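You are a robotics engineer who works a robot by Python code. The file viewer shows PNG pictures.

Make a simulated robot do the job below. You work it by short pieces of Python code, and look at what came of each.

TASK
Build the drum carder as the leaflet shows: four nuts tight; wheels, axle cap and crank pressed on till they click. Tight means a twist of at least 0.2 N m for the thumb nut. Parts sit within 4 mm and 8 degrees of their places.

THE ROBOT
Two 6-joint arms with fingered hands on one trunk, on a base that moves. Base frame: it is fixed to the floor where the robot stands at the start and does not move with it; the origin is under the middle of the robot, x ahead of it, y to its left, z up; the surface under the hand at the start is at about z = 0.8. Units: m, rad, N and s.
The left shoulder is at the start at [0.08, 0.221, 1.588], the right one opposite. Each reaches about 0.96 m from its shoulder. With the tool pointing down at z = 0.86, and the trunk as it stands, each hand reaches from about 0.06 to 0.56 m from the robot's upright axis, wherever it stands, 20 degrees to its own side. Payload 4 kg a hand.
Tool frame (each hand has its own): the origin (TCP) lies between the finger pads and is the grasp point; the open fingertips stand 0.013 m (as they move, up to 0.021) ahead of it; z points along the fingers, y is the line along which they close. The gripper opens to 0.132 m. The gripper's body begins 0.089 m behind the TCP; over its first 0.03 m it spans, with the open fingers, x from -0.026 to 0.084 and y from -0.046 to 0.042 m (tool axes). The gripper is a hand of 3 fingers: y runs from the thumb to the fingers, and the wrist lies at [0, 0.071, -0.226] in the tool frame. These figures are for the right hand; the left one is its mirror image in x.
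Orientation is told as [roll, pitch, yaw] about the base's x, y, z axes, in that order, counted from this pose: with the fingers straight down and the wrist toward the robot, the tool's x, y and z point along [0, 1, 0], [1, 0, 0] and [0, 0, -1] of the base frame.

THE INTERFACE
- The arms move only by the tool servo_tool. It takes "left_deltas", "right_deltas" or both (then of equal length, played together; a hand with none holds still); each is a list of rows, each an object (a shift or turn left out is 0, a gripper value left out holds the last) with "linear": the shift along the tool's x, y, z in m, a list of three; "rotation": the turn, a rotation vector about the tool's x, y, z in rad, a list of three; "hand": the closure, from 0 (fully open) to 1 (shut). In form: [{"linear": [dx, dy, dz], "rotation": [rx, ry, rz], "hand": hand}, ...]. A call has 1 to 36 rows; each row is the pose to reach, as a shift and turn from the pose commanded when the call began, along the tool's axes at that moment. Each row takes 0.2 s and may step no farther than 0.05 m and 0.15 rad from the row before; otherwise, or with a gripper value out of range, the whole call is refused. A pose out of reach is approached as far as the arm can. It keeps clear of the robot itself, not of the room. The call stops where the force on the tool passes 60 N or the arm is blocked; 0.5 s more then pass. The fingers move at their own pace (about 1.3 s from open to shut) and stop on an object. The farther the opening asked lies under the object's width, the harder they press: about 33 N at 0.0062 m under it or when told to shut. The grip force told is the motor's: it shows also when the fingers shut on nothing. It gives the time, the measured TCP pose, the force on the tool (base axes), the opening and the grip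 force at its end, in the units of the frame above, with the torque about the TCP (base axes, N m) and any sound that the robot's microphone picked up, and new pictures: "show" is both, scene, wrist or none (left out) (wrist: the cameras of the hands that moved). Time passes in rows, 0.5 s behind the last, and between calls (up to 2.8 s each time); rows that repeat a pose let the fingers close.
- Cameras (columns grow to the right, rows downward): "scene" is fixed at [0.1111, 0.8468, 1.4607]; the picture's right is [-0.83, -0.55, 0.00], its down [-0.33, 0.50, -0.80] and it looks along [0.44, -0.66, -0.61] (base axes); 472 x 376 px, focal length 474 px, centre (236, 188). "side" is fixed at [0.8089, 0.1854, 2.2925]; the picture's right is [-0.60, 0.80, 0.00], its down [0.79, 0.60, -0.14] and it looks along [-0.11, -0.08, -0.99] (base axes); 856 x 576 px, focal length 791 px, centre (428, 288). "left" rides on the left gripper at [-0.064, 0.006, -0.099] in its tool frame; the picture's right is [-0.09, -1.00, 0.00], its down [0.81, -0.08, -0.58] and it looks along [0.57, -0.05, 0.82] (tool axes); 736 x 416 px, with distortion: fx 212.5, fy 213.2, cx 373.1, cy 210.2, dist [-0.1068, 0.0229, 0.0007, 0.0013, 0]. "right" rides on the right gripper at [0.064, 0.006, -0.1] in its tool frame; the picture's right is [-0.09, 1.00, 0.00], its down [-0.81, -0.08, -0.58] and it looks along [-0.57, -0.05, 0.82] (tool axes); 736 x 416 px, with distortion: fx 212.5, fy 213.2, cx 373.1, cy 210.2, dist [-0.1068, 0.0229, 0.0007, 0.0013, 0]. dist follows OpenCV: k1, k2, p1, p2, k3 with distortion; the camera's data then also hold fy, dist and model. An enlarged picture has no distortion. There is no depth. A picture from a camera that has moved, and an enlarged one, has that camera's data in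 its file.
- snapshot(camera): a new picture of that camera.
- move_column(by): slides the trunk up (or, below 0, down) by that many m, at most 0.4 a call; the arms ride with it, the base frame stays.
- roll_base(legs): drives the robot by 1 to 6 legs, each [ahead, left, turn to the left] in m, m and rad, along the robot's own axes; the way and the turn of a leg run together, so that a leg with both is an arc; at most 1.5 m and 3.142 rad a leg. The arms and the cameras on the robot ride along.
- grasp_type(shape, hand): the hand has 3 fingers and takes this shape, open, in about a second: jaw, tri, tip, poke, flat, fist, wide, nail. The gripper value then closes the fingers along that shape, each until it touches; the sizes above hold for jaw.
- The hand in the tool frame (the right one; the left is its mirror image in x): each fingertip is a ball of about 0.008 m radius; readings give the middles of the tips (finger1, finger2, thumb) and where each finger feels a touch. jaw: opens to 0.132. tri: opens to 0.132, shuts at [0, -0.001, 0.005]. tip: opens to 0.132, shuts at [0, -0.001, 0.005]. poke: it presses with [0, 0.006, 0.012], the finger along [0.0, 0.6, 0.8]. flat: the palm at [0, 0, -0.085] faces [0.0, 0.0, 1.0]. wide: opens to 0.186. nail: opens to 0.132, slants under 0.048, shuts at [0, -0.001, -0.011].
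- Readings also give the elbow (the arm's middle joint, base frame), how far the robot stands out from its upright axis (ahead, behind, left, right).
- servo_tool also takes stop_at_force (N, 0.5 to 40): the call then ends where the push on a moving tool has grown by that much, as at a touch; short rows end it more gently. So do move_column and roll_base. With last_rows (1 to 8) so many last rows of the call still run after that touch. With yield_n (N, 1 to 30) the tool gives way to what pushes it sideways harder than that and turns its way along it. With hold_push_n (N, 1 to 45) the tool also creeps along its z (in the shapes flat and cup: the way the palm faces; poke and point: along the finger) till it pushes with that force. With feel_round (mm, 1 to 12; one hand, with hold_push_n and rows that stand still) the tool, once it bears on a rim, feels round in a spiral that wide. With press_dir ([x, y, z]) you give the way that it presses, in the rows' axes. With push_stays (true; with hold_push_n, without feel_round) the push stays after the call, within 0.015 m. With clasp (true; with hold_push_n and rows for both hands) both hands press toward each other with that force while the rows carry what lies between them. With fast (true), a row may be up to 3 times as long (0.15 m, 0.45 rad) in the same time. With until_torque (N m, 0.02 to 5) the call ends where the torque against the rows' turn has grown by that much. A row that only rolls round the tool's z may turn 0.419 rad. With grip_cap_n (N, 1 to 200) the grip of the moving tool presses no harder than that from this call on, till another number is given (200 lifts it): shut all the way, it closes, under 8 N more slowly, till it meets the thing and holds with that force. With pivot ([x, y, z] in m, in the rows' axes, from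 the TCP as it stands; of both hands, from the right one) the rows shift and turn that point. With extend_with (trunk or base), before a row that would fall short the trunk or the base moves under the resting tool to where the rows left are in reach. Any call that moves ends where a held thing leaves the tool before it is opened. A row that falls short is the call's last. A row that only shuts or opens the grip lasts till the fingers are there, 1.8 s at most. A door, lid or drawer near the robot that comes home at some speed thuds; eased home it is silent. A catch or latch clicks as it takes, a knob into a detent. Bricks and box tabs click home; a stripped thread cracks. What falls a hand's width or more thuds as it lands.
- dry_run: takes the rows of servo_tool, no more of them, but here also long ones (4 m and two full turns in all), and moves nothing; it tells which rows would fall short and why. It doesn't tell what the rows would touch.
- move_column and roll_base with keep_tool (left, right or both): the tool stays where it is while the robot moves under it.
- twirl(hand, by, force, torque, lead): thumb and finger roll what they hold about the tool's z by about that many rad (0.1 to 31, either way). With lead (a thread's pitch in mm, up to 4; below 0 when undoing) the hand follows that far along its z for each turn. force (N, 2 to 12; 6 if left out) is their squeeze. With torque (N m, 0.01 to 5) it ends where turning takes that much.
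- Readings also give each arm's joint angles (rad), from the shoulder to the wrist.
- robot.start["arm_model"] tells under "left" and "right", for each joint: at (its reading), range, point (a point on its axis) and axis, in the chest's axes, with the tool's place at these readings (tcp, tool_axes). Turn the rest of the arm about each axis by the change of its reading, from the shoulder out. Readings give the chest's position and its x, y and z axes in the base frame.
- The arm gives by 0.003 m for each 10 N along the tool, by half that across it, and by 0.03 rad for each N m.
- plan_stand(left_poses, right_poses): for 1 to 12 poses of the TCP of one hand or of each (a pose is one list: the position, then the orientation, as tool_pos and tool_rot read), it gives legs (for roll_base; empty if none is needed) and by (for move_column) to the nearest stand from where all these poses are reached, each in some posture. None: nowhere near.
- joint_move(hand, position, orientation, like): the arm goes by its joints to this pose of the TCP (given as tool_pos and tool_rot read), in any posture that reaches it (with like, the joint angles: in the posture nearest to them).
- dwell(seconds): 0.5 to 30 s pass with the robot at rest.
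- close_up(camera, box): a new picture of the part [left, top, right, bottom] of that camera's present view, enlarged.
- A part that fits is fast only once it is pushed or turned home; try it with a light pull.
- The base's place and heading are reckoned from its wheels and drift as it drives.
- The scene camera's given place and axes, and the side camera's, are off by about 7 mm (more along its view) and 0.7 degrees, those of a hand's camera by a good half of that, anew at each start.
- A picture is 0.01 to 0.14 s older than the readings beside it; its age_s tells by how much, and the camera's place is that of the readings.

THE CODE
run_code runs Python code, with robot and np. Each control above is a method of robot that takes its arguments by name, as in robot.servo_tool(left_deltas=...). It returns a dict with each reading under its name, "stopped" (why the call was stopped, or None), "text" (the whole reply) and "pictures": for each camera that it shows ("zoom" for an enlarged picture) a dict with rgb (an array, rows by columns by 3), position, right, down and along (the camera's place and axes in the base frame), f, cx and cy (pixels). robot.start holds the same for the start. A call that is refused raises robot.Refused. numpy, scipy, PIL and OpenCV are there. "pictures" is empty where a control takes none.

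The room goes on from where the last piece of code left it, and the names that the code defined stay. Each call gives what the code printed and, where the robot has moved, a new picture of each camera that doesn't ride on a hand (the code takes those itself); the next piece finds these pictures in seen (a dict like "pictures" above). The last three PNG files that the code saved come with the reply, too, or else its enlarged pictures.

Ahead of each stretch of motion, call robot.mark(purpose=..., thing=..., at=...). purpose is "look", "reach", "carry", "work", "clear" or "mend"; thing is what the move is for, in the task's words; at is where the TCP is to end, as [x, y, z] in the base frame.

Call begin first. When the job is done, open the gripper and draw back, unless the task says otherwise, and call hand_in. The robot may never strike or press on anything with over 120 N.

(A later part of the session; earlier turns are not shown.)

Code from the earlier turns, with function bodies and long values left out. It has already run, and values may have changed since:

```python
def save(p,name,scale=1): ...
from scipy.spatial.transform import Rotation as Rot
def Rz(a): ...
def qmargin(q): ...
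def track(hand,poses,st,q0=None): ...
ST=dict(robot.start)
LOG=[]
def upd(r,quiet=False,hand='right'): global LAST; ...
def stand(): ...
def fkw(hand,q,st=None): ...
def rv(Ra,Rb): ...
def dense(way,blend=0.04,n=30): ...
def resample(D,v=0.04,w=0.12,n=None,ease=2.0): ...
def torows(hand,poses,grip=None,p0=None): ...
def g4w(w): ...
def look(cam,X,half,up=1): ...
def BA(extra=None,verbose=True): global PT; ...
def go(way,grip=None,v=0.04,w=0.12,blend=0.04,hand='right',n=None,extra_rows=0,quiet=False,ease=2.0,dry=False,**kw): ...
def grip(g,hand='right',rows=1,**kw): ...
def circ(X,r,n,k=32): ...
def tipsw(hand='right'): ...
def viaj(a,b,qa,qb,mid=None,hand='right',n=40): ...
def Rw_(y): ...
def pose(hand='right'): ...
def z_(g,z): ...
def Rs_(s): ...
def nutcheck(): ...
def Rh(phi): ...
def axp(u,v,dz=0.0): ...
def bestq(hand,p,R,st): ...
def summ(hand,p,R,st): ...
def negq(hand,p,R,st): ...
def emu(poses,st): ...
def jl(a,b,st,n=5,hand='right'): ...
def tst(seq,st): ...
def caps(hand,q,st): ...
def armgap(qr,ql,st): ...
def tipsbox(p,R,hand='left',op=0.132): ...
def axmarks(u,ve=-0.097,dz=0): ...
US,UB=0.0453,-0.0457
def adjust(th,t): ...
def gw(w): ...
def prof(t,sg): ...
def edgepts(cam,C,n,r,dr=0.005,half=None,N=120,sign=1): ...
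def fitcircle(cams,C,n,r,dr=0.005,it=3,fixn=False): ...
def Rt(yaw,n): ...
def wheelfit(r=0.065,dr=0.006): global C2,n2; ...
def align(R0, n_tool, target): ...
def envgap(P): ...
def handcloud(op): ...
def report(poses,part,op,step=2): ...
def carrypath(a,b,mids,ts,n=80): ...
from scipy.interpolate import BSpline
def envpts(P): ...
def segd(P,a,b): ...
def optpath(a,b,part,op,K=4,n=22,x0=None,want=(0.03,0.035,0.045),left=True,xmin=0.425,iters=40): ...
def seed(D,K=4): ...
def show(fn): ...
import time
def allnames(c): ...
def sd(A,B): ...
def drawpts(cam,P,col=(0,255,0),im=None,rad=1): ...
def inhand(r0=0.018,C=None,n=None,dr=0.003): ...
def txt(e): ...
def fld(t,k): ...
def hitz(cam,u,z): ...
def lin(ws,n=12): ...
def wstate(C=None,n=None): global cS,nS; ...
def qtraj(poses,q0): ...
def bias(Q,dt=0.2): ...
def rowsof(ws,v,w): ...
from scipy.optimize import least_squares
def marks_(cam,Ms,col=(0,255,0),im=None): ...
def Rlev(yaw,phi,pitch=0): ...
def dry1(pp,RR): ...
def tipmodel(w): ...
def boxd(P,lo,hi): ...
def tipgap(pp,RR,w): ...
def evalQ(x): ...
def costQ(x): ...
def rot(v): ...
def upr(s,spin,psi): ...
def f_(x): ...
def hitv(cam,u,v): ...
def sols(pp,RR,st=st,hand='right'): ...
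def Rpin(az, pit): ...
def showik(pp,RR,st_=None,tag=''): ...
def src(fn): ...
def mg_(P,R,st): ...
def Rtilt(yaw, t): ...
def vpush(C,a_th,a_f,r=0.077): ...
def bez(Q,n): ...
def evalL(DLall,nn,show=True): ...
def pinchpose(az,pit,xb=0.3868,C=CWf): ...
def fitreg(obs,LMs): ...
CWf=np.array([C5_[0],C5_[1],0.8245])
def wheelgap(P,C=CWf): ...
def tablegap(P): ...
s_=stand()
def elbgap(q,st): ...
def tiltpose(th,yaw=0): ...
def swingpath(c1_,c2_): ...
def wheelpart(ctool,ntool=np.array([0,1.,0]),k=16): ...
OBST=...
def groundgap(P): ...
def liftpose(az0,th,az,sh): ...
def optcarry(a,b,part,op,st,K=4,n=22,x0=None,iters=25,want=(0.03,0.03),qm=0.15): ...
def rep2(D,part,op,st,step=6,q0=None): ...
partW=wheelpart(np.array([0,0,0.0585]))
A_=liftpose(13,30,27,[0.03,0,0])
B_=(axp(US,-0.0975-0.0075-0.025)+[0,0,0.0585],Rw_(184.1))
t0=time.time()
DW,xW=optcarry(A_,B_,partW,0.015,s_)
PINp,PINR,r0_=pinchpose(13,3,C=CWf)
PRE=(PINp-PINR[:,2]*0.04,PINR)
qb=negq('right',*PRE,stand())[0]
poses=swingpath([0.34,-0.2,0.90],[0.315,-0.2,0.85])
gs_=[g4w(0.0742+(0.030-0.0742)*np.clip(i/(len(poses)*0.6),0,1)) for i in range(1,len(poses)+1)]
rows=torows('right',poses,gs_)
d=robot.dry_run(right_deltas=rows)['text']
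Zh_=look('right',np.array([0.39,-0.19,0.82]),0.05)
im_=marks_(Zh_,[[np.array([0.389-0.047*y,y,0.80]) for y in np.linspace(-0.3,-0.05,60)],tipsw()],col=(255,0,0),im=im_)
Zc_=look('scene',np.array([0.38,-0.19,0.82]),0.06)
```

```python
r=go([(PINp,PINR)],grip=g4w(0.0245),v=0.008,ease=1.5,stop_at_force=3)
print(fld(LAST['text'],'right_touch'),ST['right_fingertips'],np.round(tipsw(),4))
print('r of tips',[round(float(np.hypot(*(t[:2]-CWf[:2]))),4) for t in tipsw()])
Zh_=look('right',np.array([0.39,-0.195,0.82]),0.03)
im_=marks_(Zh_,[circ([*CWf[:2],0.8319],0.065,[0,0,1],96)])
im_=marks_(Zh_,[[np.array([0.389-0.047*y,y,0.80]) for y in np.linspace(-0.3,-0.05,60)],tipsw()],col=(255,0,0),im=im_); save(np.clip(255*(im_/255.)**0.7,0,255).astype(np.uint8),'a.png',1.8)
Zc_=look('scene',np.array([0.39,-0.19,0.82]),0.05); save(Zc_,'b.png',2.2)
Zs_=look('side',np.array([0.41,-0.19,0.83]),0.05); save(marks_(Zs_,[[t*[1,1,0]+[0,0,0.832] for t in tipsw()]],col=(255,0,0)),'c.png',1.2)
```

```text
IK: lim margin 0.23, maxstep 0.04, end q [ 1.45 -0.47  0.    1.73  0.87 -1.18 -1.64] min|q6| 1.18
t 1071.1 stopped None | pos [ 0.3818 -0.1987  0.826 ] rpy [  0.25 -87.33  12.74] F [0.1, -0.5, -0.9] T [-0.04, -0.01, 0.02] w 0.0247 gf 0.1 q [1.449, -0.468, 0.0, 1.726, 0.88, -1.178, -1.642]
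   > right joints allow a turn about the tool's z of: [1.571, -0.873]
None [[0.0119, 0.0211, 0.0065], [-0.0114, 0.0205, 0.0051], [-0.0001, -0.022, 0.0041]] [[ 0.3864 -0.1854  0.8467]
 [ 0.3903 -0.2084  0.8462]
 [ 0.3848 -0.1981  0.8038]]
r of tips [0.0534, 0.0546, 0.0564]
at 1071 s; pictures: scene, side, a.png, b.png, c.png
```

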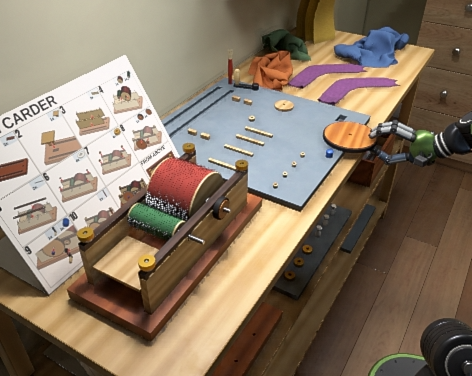

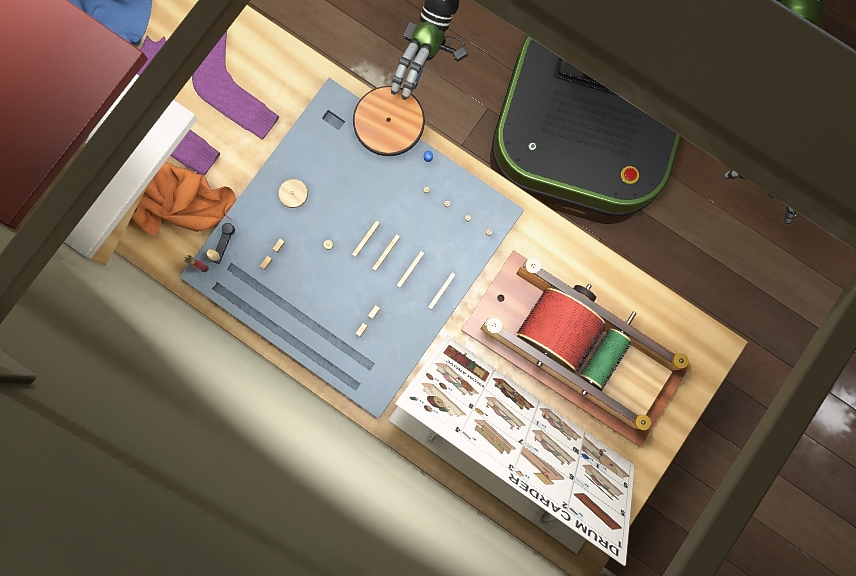

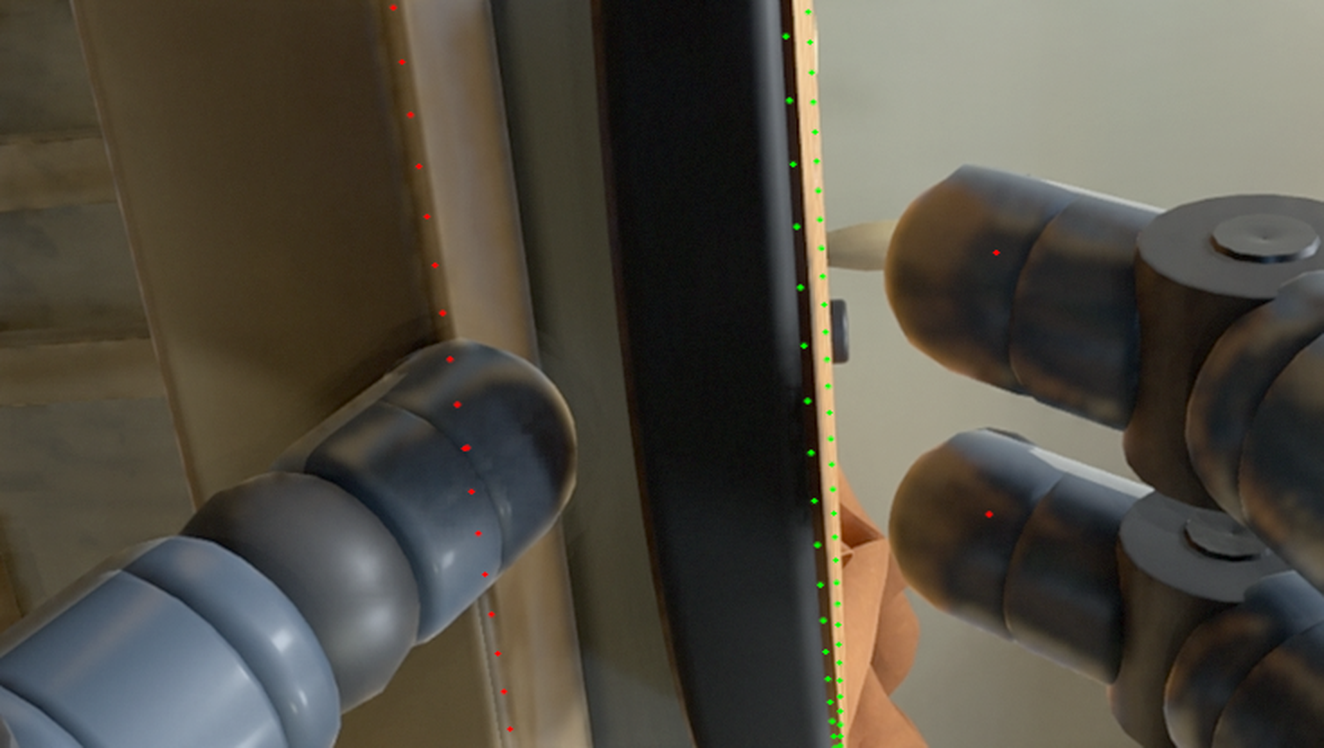

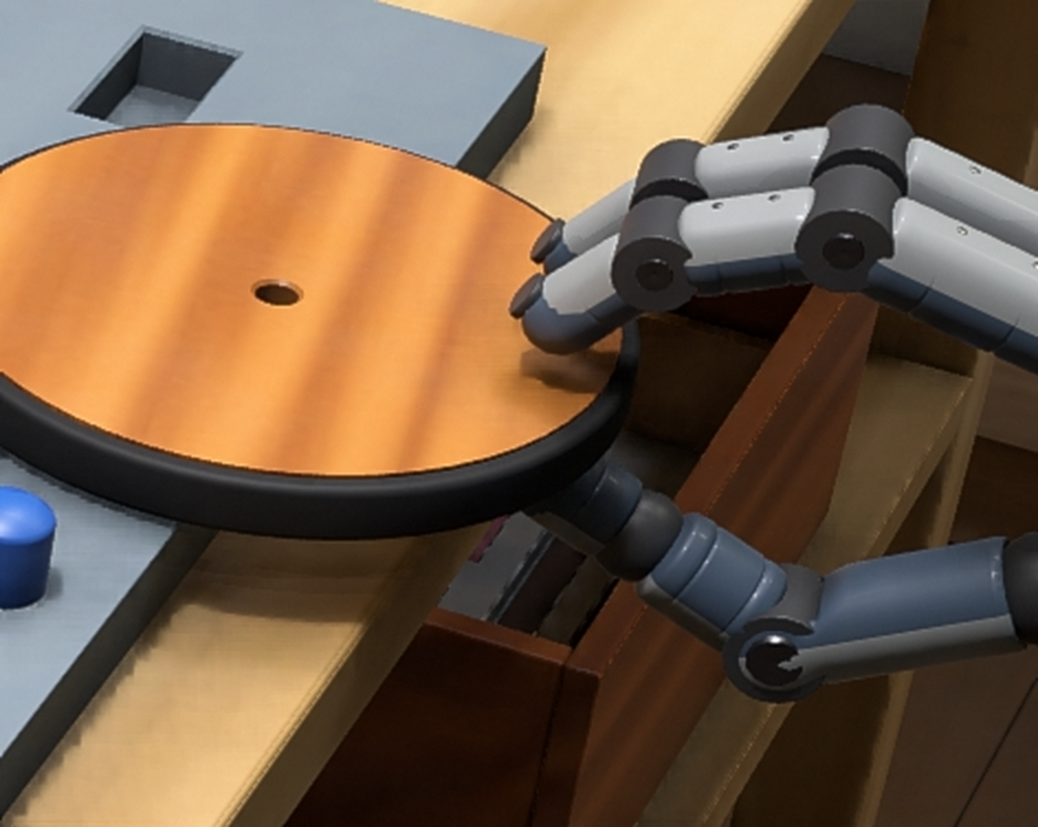

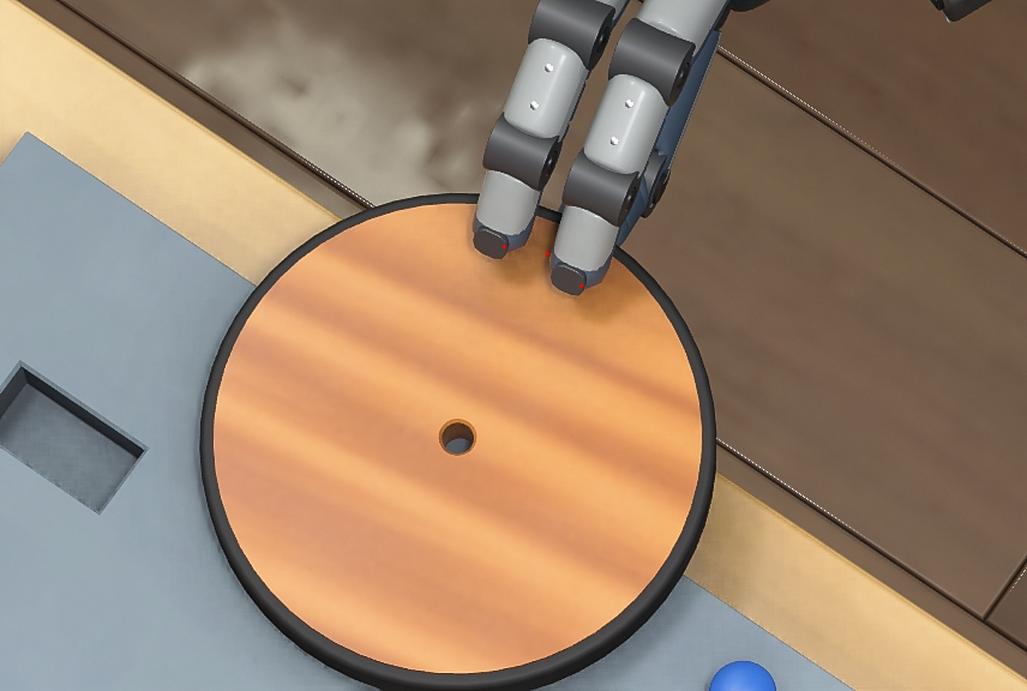

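```python
p_,R_=pose('right'); daz=np.array([np.cos(np.radians(13)),np.sin(np.radians(13)),0])
pa_=np.array([p_[0],p_[1],0.8275])
poses=[(pa_,PINR),(pa_,PINR),(pa_+daz*0.002,PINR),(pa_+daz*0.004,PINR),(pa_+daz*0.0058,PINR)]
r=upd(robot.servo_tool(right_deltas=torows('right',poses,g4w(0.0195)),stop_at_force=2))
print(fld(LAST['text'],'right_touch'),ST['right_fingertips'],np.round(tipsw(),4))
print('r of tips',[round(float(np.hypot(*(t[:2]-CWf[:2]))),4) for t in tipsw()])
Zh_=look('right',np.array([0.39,-0.195,0.82]),0.03); save(np.clip(255*(Zh_['rgb']/255.)**0.7,0,255).astype(np.uint8),'a.png',1.8)
fitcircle(['side'],[*CWf[:2],0.832],[0,0,1],0.065,dr=0.004,fixn=True)
```

```text
t 1072.5 stopped None | pos [ 0.3876 -0.1959  0.8267] rpy [ -3.21 -86.82  16.3 ] F [-0.5, -0.1, 0.0] T [0.02, 0.04, 0.0] w 0.0202 gf 0.0 q [1.408, -0.466, 0.0, 1.735, 0.869, -1.154, -1.606]
   > right joints allow a turn about the tool's z of: [1.571, -0.873]
None [[0.0126, 0.0175, 0.0055], [-0.0115, 0.0174, 0.0048], [-0.0001, -0.0193, 0.0036]] [[ 0.391  -0.1821  0.8438]
 [ 0.3958 -0.2057  0.8438]
 [ 0.3901 -0.1955  0.8072]]
r of tips [0.049, 0.0485, 0.0508]
['side'] C [ 0.4398 -0.1855  0.8326] n [0. 0. 1.] pts 117 med res 0.028
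at 1073 s; pictures: scene, side, a.png
```

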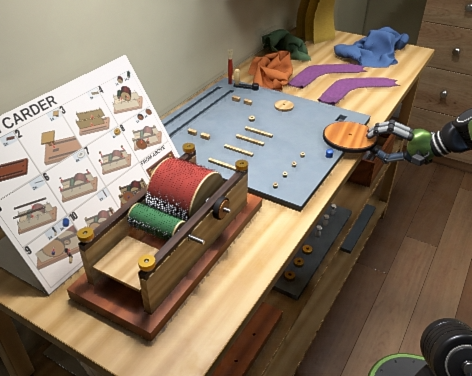

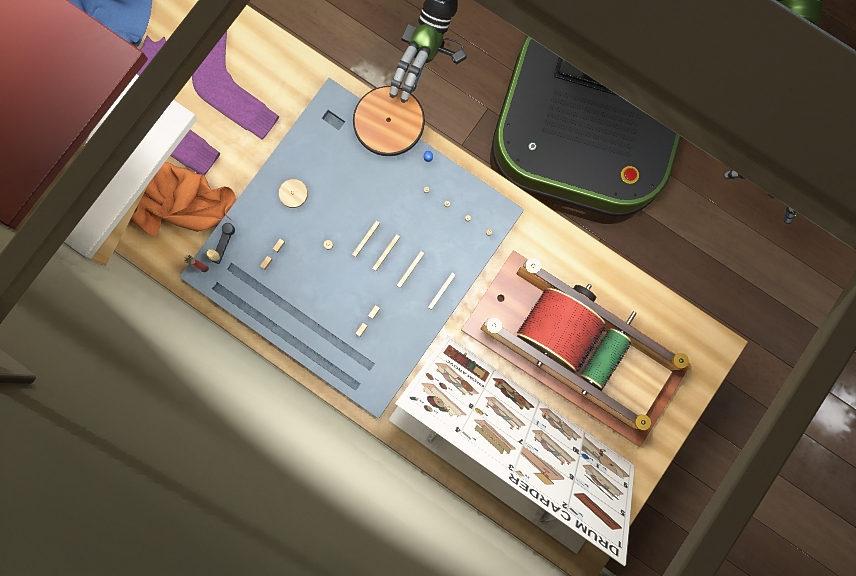

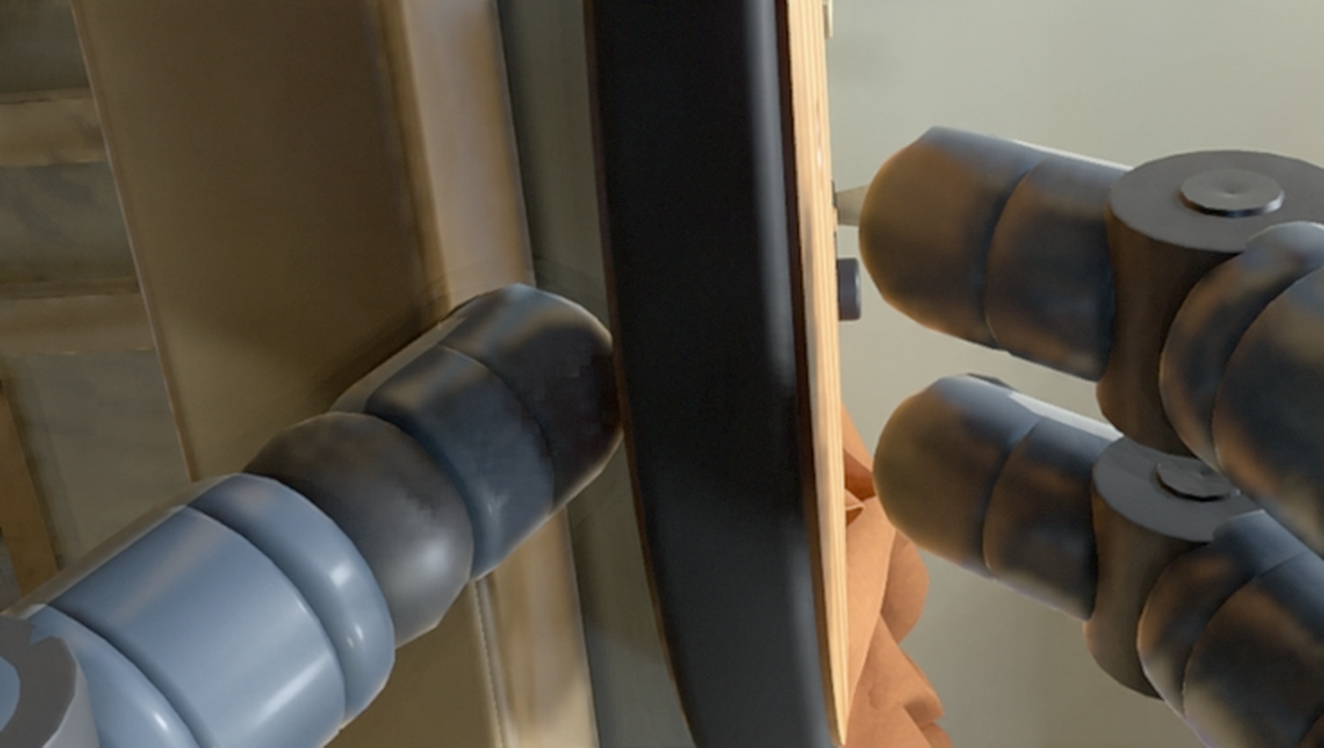

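```python
r=grip(1.0,rows=2,grip_cap_n=20)
def sideview_w(tag='a.png'):
    p,R=pose('right'); Z=look('right',p+R@np.array([0,0,0.03]),0.06); save(np.clip(255*(Z['rgb']/255.)**0.75,0,255).astype(np.uint8),tag,1.6); return Z
Zq0=sideview_w()
Cq,nq=fitcircle(['side','scene'],[*CWf[:2],0.833],[0,0,1],0.065,dr=0.004)
p_,R_=pose('right'); print('in hand',np.round(R_.T@(Cq-p_)*1e3,1),np.round(R_.T@nq,3))
```

```text
t 1073.8 stopped None | pos [ 0.3879 -0.1959  0.8267] rpy [ -3.52 -86.87  16.59] F [0.7, -1.2, -1.1] T [-0.01, -0.06, -0.03] w 0.0118 gf 20.3 q [1.408, -0.466, 0.0, 1.733, 0.871, -1.152, -1.606]
   > right_touch: [[0.0117, 0.0071, 0.005], [-0.0119, 0.007, 0.0043], [0.0001, -0.0081, 0.0024]]
   > right joints allow a turn about the tool's z of: [1.571, -0.873]
   tips [[0.0122, 0.0116, 0.0046], [-0.0124, 0.0116, 0.0049], [0.0007, -0.0147, 0.0034]]
['side', 'scene'] C [ 0.439  -0.1857  0.8326] n [-1.e-04  2.e-03  1.e+00] pts 213 med res 0.039
in hand [-1.7  8.7 51.7] [-0.001  0.999 -0.054]
at 1074 s; pictures: scene, side, a.png
```

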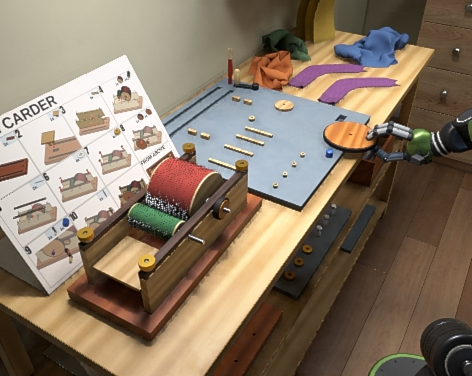

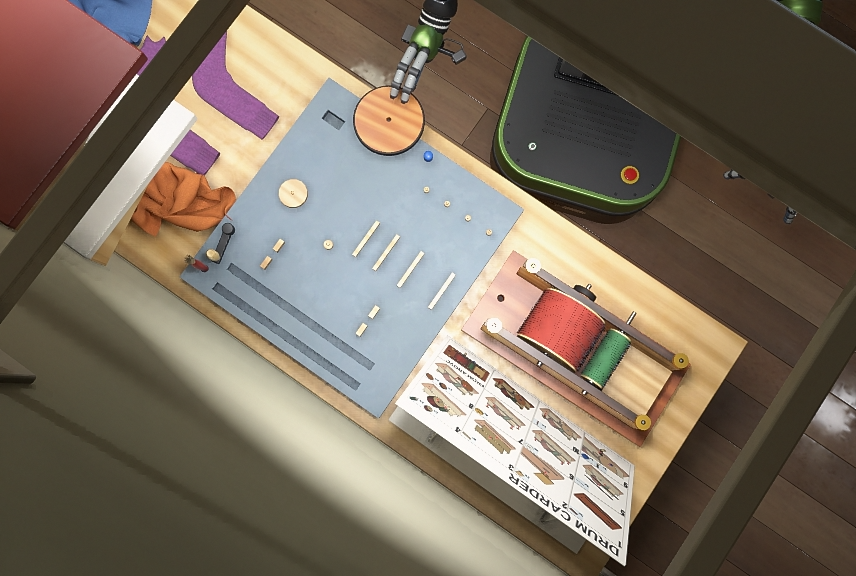

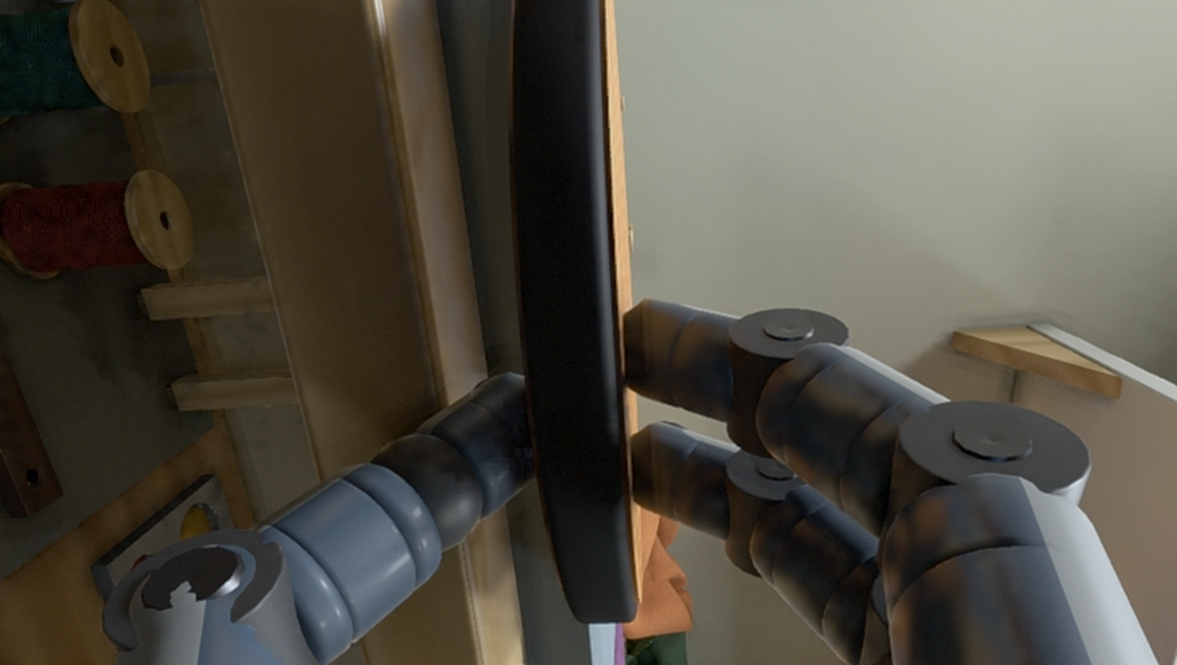

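```python
P0w,R0w=pose('right'); CWg=np.array([Cq[0],Cq[1],0.8252])
def lp(th,daz_,sh):
    d=R0w[:,2]*[1,1,0]; d/=np.linalg.norm(d); pv_=CWg+d*0.069-[0,0,0.0075]
    Q_=Rot.from_rotvec(R0w[:,0]*np.radians(th)).as_matrix(); p=pv_+Q_@(P0w-pv_); R=Q_@R0w
    Y=Rz(np.radians(daz_)); return CWg+Y@(p-CWg)+np.array(sh),Y@R
wayW=[lp(3,3,[0,0,0.016]),lp(12,10,[0.006,0,0.023]),lp(30,17,[0.03,0.003,0.018])]
poses=resample(dense([(P0w,R0w)]+wayW,0.012),0.012,0.07,None,2.5)
m_,Q_=track('right',poses,stand(),ST['right_joint angles']); print(len(poses),m_)
TM_=tipmodel(0.012)
def drooped(a): 
    Rx_=Rot.from_rotvec([np.radians(a),0,0]).as_matrix(); c=np.array([0,0,0.004])+Rx_@np.array([-0.0017,0,0.0477]); return wheelpart(c,Rx_@np.array([0,1.,0]))
for (p,R),q in zip(poses,Q_):
    print(np.round(p,3),'tips %.4f'%(groundgap(p+TM_[:,:3]@R.T)-TM_[:,3]).min(),'wheel rigid %.3f droop7 %.3f'%(groundgap(p+drooped(0)@R.T).min(),groundgap(p+drooped(7)@R.T).min()),'elbow %.3f'%elbgap(q,stand()))
print(robot.dry_run(right_deltas=torows('right',poses))['text'][:200])
```

```text
13 0.26866984930593474
[ 0.388 -0.196  0.829] tips 0.0047 wheel rigid -0.002 droop7 -0.016 elbow 0.039
[ 0.388 -0.197  0.835] tips 0.0109 wheel rigid 0.002 droop7 -0.012 elbow 0.039
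[ 0.389 -0.198  0.846] tips 0.0210 wheel rigid 0.009 droop7 -0.005 elbow 0.038
[ 0.392 -0.2    0.856] tips 0.0281 wheel rigid 0.014 droop7 0.000 elbow 0.036
[ 0.396 -0.201  0.864] tips 0.0349 wheel rigid 0.016 droop7 0.003 elbow 0.034
[ 0.4   -0.202  0.871] tips 0.0381 wheel rigid 0.018 droop7 0.005 elbow 0.032
[ 0.406 -0.202  0.878] tips 0.0405 wheel rigid 0.019 droop7 0.006 elbow 0.030
[ 0.413 -0.201  0.884] tips 0.0427 wheel rigid 0.018 droop7 0.005 elbow 0.028
[ 0.42  -0.2    0.889] tips 0.0459 wheel rigid 0.017 droop7 0.005 elbow 0.030
[ 0.428 -0.199  0.894] tips 0.0503 wheel rigid 0.016 droop7 0.005 elbow 0.034
[ 0.435 -0.198  0.9  ] tips 0.0555 wheel rigid 0.016 droop7 0.005 elbow 0.042
[ 0.439 -0.197  0.903] tips 0.0587 wheel rigid 0.016 droop7 0.005 elbow 0.049
[ 0.441 -0.197  0.904] tips 0.0598 wheel rigid 0.016 droop7 0.005 elbow 0.051
every row is in reach
right fingertips at the last pose, as now bent (base frame): [[0.442, -0.189, 0.911], [0.454, -0.21, 0.911], [0.434, -0.207, 0.891]]
at 1074 s; pictures: scene, side
```

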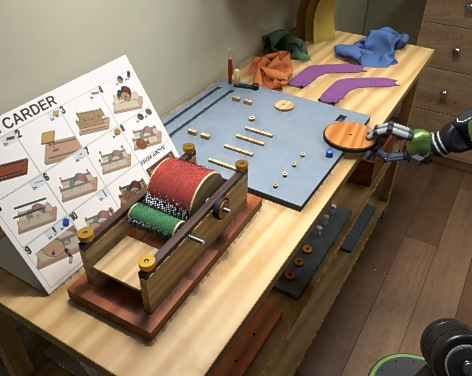

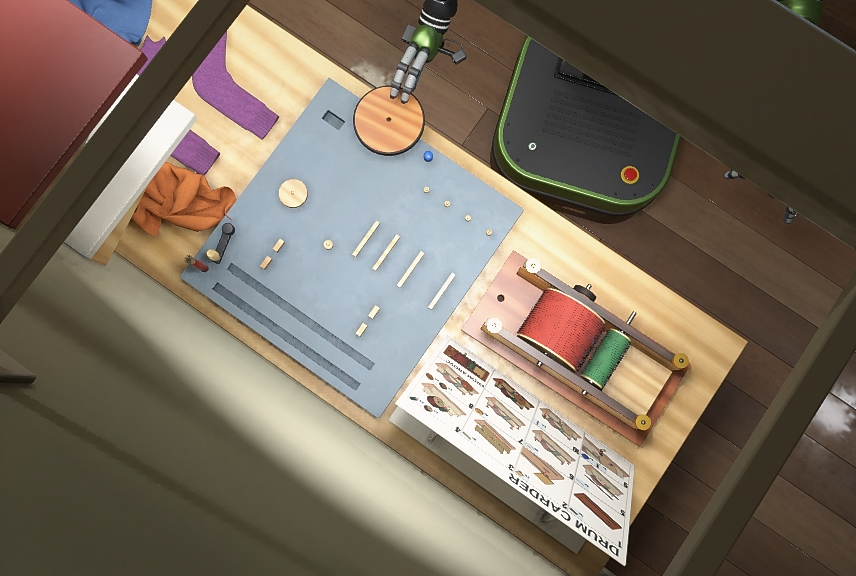

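```python
robot.mark(purpose='carry',thing='big wheel',at=[float(x) for x in axp(US,-0.085)+[0,0,0.0525]])
r=upd(robot.servo_tool(right_deltas=torows('right',poses))); print(ST['right_fingertips'])
Zq1=sideview_w()
def bigfit(cams=('side','scene'),c=None,n=None,dr=0.007):
    global cB,nB
    p,R=pose('right'); c=cB if c is None else c; n=nB if n is None else n
    C,N=fitcircle(list(cams),p+R@c,R@n,0.065,dr=dr,it=4)
    cB,nB=R.T@(C-p),R.T@N; print('  top centre in tool mm',np.round(cB*1e3,1),'n',np.round(nB,3),'droop %.1f'%np.degrees(np.arctan2(nB[2],nB[1])))
    return C,N
Cq1,nq1=bigfit(c=np.array([-0.0017,0.002,0.052]),n=np.array([0,0.996,0.09]))
save(marks_(look('scene',Cq1,0.09),[]),'b.png',2)
```

```text
t 1077.6 stopped None | pos [ 0.4416 -0.1981  0.9035] rpy [  0.34 -57.18  29.4 ] F [0.6, -0.4, -0.8] T [-0.02, 0.02, 0.02] w 0.0123 gf 20.7 q [1.035, -0.225, 0.0, 2.082, 0.283, -1.738, -1.133]
   > right_touch: [[0.0114, 0.0059, 0.0041], [-0.0109, 0.0066, 0.0037], [0.0002, -0.0076, 0.0042]]
   > right joints allow a turn about the tool's z of: [0.524, -1.571]
[[0.0124, 0.0117, 0.0035], [-0.0121, 0.0106, 0.0057], [0.0007, -0.0147, 0.0034]]
['side', 'scene'] C [ 0.4878 -0.1747  0.8715] n [0.5313 0.2925 0.7951] pts 205 med res 0.05
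  top centre in tool mm [-2.7  1.2 60.8] n [-0.006  0.997  0.079] droop 4.5
at 1078 s; pictures: scene, side, a.png, b.png
```

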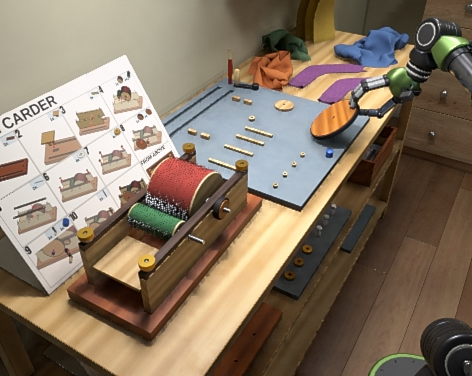

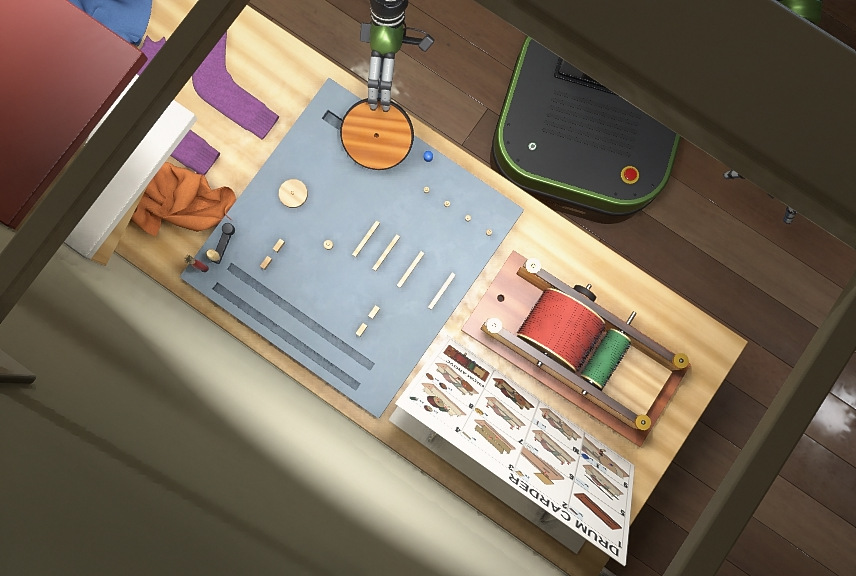

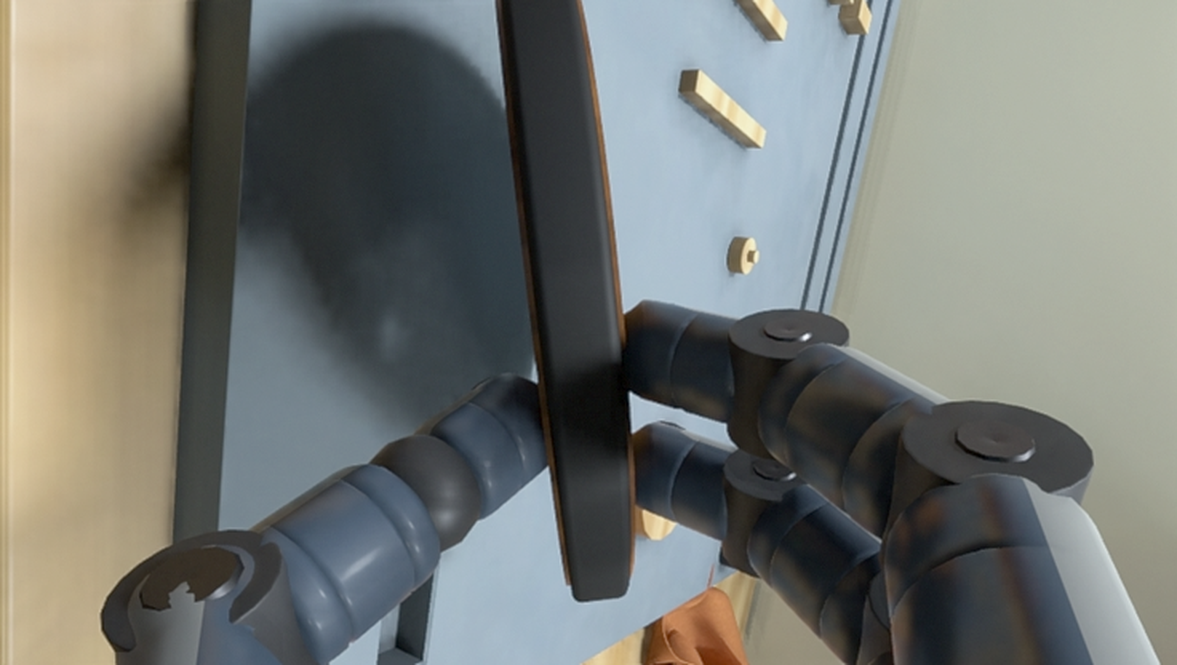

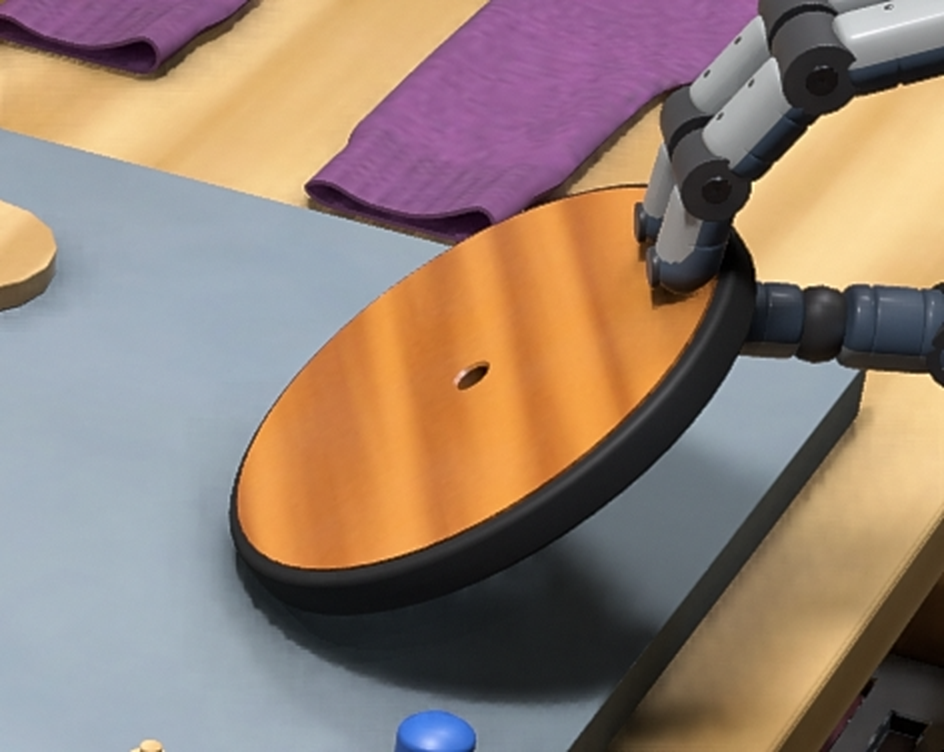

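```python
Cq2,nq2=bigfit(dr=0.004)
p_,R_=pose('right'); t_=np.array([0,0,-1.])-nq2*(-nq2[2]); t_/=np.linalg.norm(t_)
print('lowest wood edge z',(Cq2-nq2*0.0145+t_*0.065)[2],' lowest tyre z',(Cq2-nq2*0.0125+t_*0.068)[2])
Zq2=sideview_w(); print(np.abs(Zq2['rgb'].astype(int)-Zq1['rgb']).mean())
Z=look('scene',Cq2-nq2*0.0145+t_*0.065,0.02); save(Z,'b.png',2.2)
print(LOG[-1]); 
import re as re_
for t in LOG:
    f=fld(t,'right_gripper_force'); 
    if f and float(f)>9: print(fld(t,'time_s'),f,fld(t,'right_grip_width'),end=' | ')
```

```text
['side', 'scene'] C [ 0.4878 -0.1747  0.8715] n [0.531  0.293  0.7951] pts 205 med res 0.057
  top centre in tool mm [-2.7  1.2 60.8] n [-0.006  0.997  0.079] droop 4.5
lowest wood edge z 0.8205966159419743  lowest tyre z 0.8203674607917112
1.3331558754877368
time_s: 1077.6
left_tool_pos: [0.0828, 0.4838, 0.7195]
left_tool_rot: [0.007, -0.004, -1.671]
left_force: [0.3, 0.5, 0.1]
left_torque: [0.01, 0.03, 0.01]
left_grip_width: 0.132
left_gripper_force: 0.0
left_shape: jaw
left_fingertips: [[-0.0119, 0.0741, 0.0054], [0.0122, 0.0745, 0.0059], [0.0, -0.0749, 0.0045]]
left_joint angles: [0.223, -0.534, 0.0, 1.88, -0.649, -0.979, -1.962]
left_elbow: [-0.1985, 0.2436, 1.0573]
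right_tool_pos: [0.4387, -0.2049, 0.9041]
right_tool_rot: [0.003, -0.997, 0.499]
right_force: [0.6, -0.4, -0.8]
right_torque: [-0.02, 0.02, 0.02]
right_grip_width: 0.0123
right_gripper_force: 20.7
right_shape: tip
right_fingertips: [[0.0124, 0.0117, 0.0035], [-0.0121, 0.0106, 0.0057], [0.0007, -0.0147, 0.0034]]
right_touch: [[0.0114, 0.0059, 0.0041], [-0.0109, 0.0066, 0.0037], [0.0002, -0.0076, 0.0042]]
right_joint angles: [1.035, -0.225, 0.0, 2.082, 0.283, -1.738, -1.133]
right_elbow: [0.0462, -0.0616, 1.0243]
right joints allow a turn about the tool's z of: [0.524, -1.571]
trunk travel left (down, up): [-0.653, 0.187]
robot x, y, heading: [-0.0651, 0.0903, 0.339]
stands out: [0.402, 0.29, 0.402, 0.528]
chest position: [-0.0673, 0.0902, 1.4]
chest axes: [[0.9429, 0.3331, -0.0005], [-0.3331, 0.9429, 0.0003], [0.0006, -0.0002, 1.0]]
14.4 19.5 0.0924 | 18.5 20.1 0.0815 | 21.2 19.7 0.0815 | 23.0 20.1 0.0815 | 25.0 20.6 0.081 | 37.5 28.7 0.0098 | 43.8 27.9 0.0086 | 45.3 28.2 0.0093 | 46.3 27.5 0.0093 | 48.5 27.4 0.0095 | 49.9 28.1 0.0095 | 50.9 27.6 0.0095 | 52.0 28.0 0.0094 | 53.6 28.1 0.0093 | 55.0 27.7 0.0093 | 65.8 33.0 0.0109 | 70.2 33.0 0.0106 | 72.3 33.5 0.011 | 74.7 33.3 0.0105 | 77.4 32.6 0.0106 | 90.8 15.8 0.0477 | 105.3 30.2 0.0943 | 106.6 30.0 0.0936 | 112.2 30.1 0.0932 | 114.2 29.6 0.0931 | 122.3 32.8 0.0943 | 126.7 32.5 0.0938 | 128.8 33.0 0.0938 | 130.4 33.5 0.0938 | 130.9 33.0 0.0937 | 143.7 27.9 0.011 | 149.5 27.9 0.0114 | 151.0 28.1 0.0117 | 152.6 28.1 0.0116 | 154.7 28.4 0.0115 | 164.1 27.7 0.0104 | 170.0 27.8 0.0098 | 172.0 28.1 0.0098 | 173.4 28.3 0.0099 | 258.7 10.2 0.0197 | 263.4 10.5 0.0183 | 268.5 10.0 0.0173 | 270.4 10.2 0.0179 | 272.2 10.1 0.0185 | 273.6 10.1 0.0188 | 424.1 29.9 0.0177 | 429.3 22.9 0.0188 | 438.3 32.8 0.0176 | 446.9 27.6 0.0197 | 448.8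 27.0 0.0194 | 450.1 21.8 0.0183 | 453.9 22.6 0.0198 | 455.3 31.6 0.0195 | 456.4 31.7 0.0195 | 465.9 11.3 0.0242 | 469.2 12.1 0.0239 | 472.5 11.9 0.0215 | 475.0 11.9 0.0217 | 482.1 12.2 0.0198 | 488.2 11.9 0.0215 | 494.4 12.2 0.0203 | 500.7 12.3 0.0212 | 506.9 11.7 0.0201 | 512.9 12.3 0.0199 | 519.1 12.2 0.0208 | 525.1 12.0 0.0181 | 531.4 11.8 0.0206 | 537.5 12.0 0.0201 | 544.5 12.1 0.0208 | 550.8 11.6 0.0209 | 557.0 11.9 0.0193 | 570.1 11.8 0.0204 | 577.3 32.7 0.0201 | 579.5 33.1 0.02 | 580.0 32.6 0.02 | 581.4 33.4 0.0198 | 582.4 33.0 0.02 | 591.0 9.1 0.0186 | 593.9 9.8 0.0187 | 597.3 9.9 0.0186 | 600.0 10.3 0.0188 | 606.6 12.3 0.0211 | 613.4 12.4 0.0209 | 620.0 12.1 0.0207 | 626.9 10.2 0.0193 | 640.3 11.9 0.0183 | 654.2 11.4 0.0198 | 660.8 12.4 0.0185 | 667.4 12.4 0.0193 | 674.3 12.2 0.0211 | 687.7 22.2 0.0202 | 693.2 22.8 0.0202 | 696.0 32.9 0.0195 | 697.1 32.8 0.0196 | 707.9 10.3 0.0201 | 777.3 9.6 0.0184 | 781.5 10.4 0.0178 | 783.5 10.0 0.0178 | 792.7 11.5 0.022 | 799.2 12.0 0.0206 | 802.3 12.0 0.0214 | 804.9 12.4 0.0219 | 811.6 11.9 0.0209 | 818.4 12.1 0.0207 | 825.6 12.6 0.0203 | 832.2 11.8 0.0216 | 838.9 12.3 0.0198 | 845.5 11.8 0.022 | 852.2 12.2 0.0202 | 858.9 12.2 0.0215 | 865.6 12.1 0.0215 | 872.1 11.4 0.0199 | 878.9 11.7 0.0199 | 885.5 12.2 0.0223 | 892.3 22.1 0.0202 | 898.7 22.0 0.0208 | 901.4 31.9 0.0191 | 903.0 31.9 0.0189 | 904.1 31.3 0.019 | 905.0 33.3 0.0189 | 913.7 32.7 0.0194 | 915.1 32.5 0.0193 | 916.1 33.1 0.0195 | 921.0 32.9 0.021 | 923.5 27.8 0.0179 | 942.3 25.6 0.1223 | 955.8 14.2 0.1218 | 957.1 14.4 0.1218 | 966.2 10.1 0.0376 | 967.6 9.9 0.0382 | 971.4 9.8 0.0242 | 1073.8 20.3 0.0118 | 1077.6 20.7 0.0123 |
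at 1078 s; pictures: a.png, b.png
```

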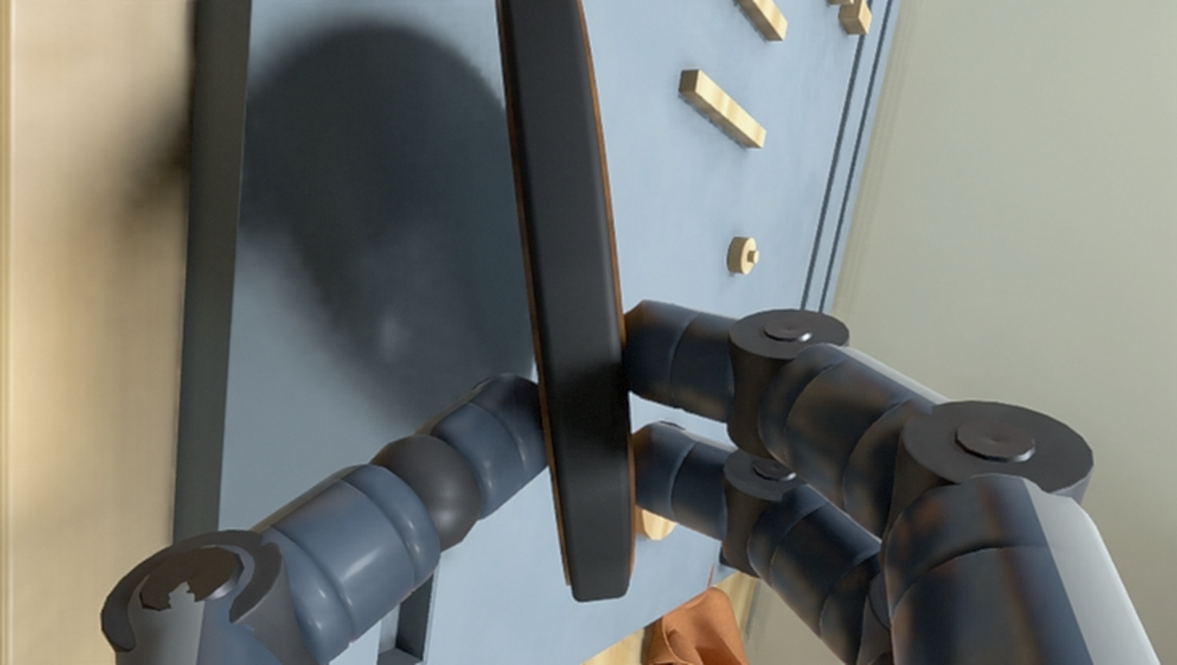

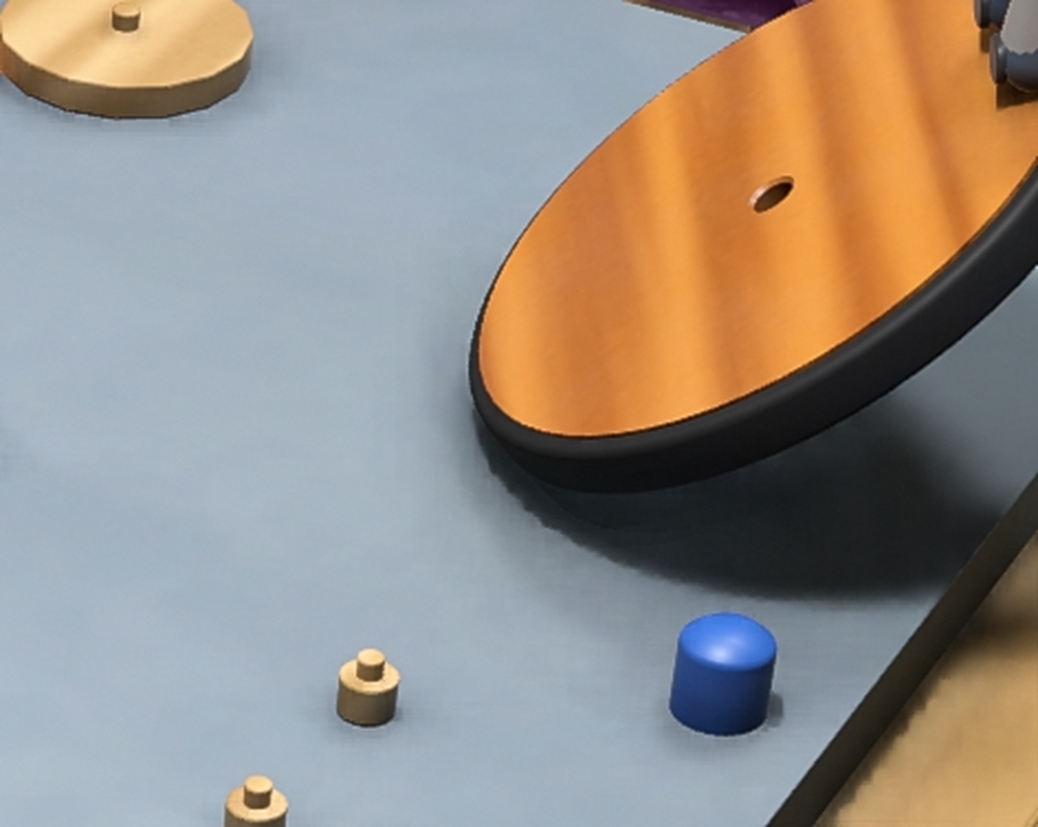

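```python
Pc0,Rc0=pose('right'); nw=nq2; tw=t_.copy(); Cmid=Cq2-nw*0.00725
K0=Cmid+tw*0.069-nw*0.006; print('rim contact',K0)
azw=np.degrees(np.arctan2(tw[1],tw[0])); tiltw=np.degrees(np.arccos(nw[2])); print(azw,tiltw)
def standpose(tilt,az,K=None,deeper=0.0):
    ax=np.cross([0,0,1.],tw); ax/=np.linalg.norm(ax)
    Q_=Rz(np.radians(az-azw))@Rot.from_rotvec(ax*np.radians(tilt-tiltw)).as_matrix()
    return (K0 if K is None else K)+Q_@(Pc0+tw*deeper-K0),Q_@Rc0
for cz in (1.40,1.47):
    print('chest',cz,' az 30..150')
    for tilt in (37,45,55,65,75,85,90):
        row=[]
        for az in (30,45,60,75,90,105,120,135,150):
            a=negq('right',*standpose(tilt,az),(*s_[:3],cz)); row.append('  --  ' if a is None else '%5.2f '%a[1])
        print('  tilt',tilt,''.join(row))
```

```text
rim contact [ 0.52876899 -0.15204785  0.81916466]
28.88508379548645 37.33402578540565
chest 1.4  az 30..150
  tilt 37  0.27  0.17  0.12  0.12  0.14  0.21  0.35   --    --  
  tilt 45  0.13  0.08  0.06  0.07  0.10  0.15  0.22  0.30  0.11 
  tilt 55 -0.06 -0.04 -0.02  0.02  0.07  0.12  0.17  0.22  0.13 
  tilt 65 -0.22 -0.16 -0.10 -0.03  0.04  0.11  0.17  0.21  0.15 
  tilt 75 -0.36 -0.27 -0.17 -0.07  0.03  0.12  0.19  0.25  0.17 
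  tilt 85 -0.45 -0.34 -0.22 -0.10  0.03  0.14  0.24  0.33  0.20 
  tilt 90 -0.48 -0.37 -0.24 -0.11  0.02  0.15  0.28  0.38  0.22 
chest 1.47  az 30..150
  tilt 37  0.46  0.37  0.32  0.31  0.36  0.48   --    --    --  
  tilt 45  0.33  0.28  0.26  0.27  0.30  0.36  0.46   --    --  
  tilt 55  0.15  0.16  0.18  0.21  0.26  0.31  0.37  0.33  0.14 
  tilt 65 -0.02  0.03  0.10  0.16  0.23  0.29  0.35  0.37  0.16 
  tilt 75 -0.17 -0.08  0.01  0.11  0.21  0.30  0.38  0.42  0.19 
  tilt 85 -0.27 -0.17 -0.06  0.06  0.19  0.31  0.42  0.49  0.24 
  tilt 90 -0.31 -0.21 -0.09  0.04  0.18  0.32  0.45  0.54  0.28
at 1078 s; pictures: none, as the robot has not moved
```

```python
def leanpose(tilt,az,K,droop,zc=0.0605,xc=-0.0027,T=0.015,over=0.0):
    # wheel (full cylinder) touching the mat at K[:2]; hand pinching zc-0.0042 from its centre
    Rw0=Rpin(az,tilt); t,n=Rw0[:,2],Rw0[:,1]
    low=np.array([K[0],K[1],0.8175-over]); Cm=low+n*T/2-t*0.069
    pin=Cm-t*(zc-0.0042)-Rw0[:,0]*xc
    R=Rpin(az,tilt-droop); return pin-R@np.array([0,-0.0018,0.0042]),R
Kc=(Cq2-nw*0.015+tw*0.069); print(Kc, leanpose(tiltw,azw,Kc,4.5)[0],Pc0)
def dirv(az): return np.array([np.cos(np.radians(az)),np.sin(np.radians(az)),0])
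K1=Kc+dirv(35)*0.005; K2=K1+dirv(55)*0.010
way=[leanpose(39,38,K1,-1),leanpose(42,68,K2,-3)]
poses=resample(dense([(Pc0,Rc0)]+way,0.01),0.03,0.11,None,1.5); m_,Q_=track('right',poses,stand(),ST['right_joint angles']); print(len(poses),m_,[round(elbgap(q,stand()),3) for q in Q_]); print(np.round([p for p,R in poses],3))
print(robot.dry_run(right_deltas=torows('right',poses))['text'][:120])
```

```text
[ 0.52783972 -0.15256052  0.81777322] [ 0.44104956 -0.19735815  0.90324259] [ 0.44156909 -0.19805368  0.90347257]
9 0.07438703744422037 [0.058, 0.079, 0.1, 0.12, 0.139, 0.158, 0.177, 0.196, 0.202]
[[ 0.444 -0.199  0.904]
 [ 0.451 -0.203  0.905]
 [ 0.458 -0.207  0.906]
 [ 0.466 -0.21   0.907]
 [ 0.475 -0.213  0.908]
 [ 0.483 -0.216  0.909]
 [ 0.491 -0.22   0.91 ]
 [ 0.499 -0.223  0.911]
 [ 0.502 -0.224  0.911]]
every row is in reach
right fingertips at the last pose, as now bent (base frame): [[0.491, -0.216, 0.917], [0.513, -0.2
at 1078 s; pictures: scene, side
```

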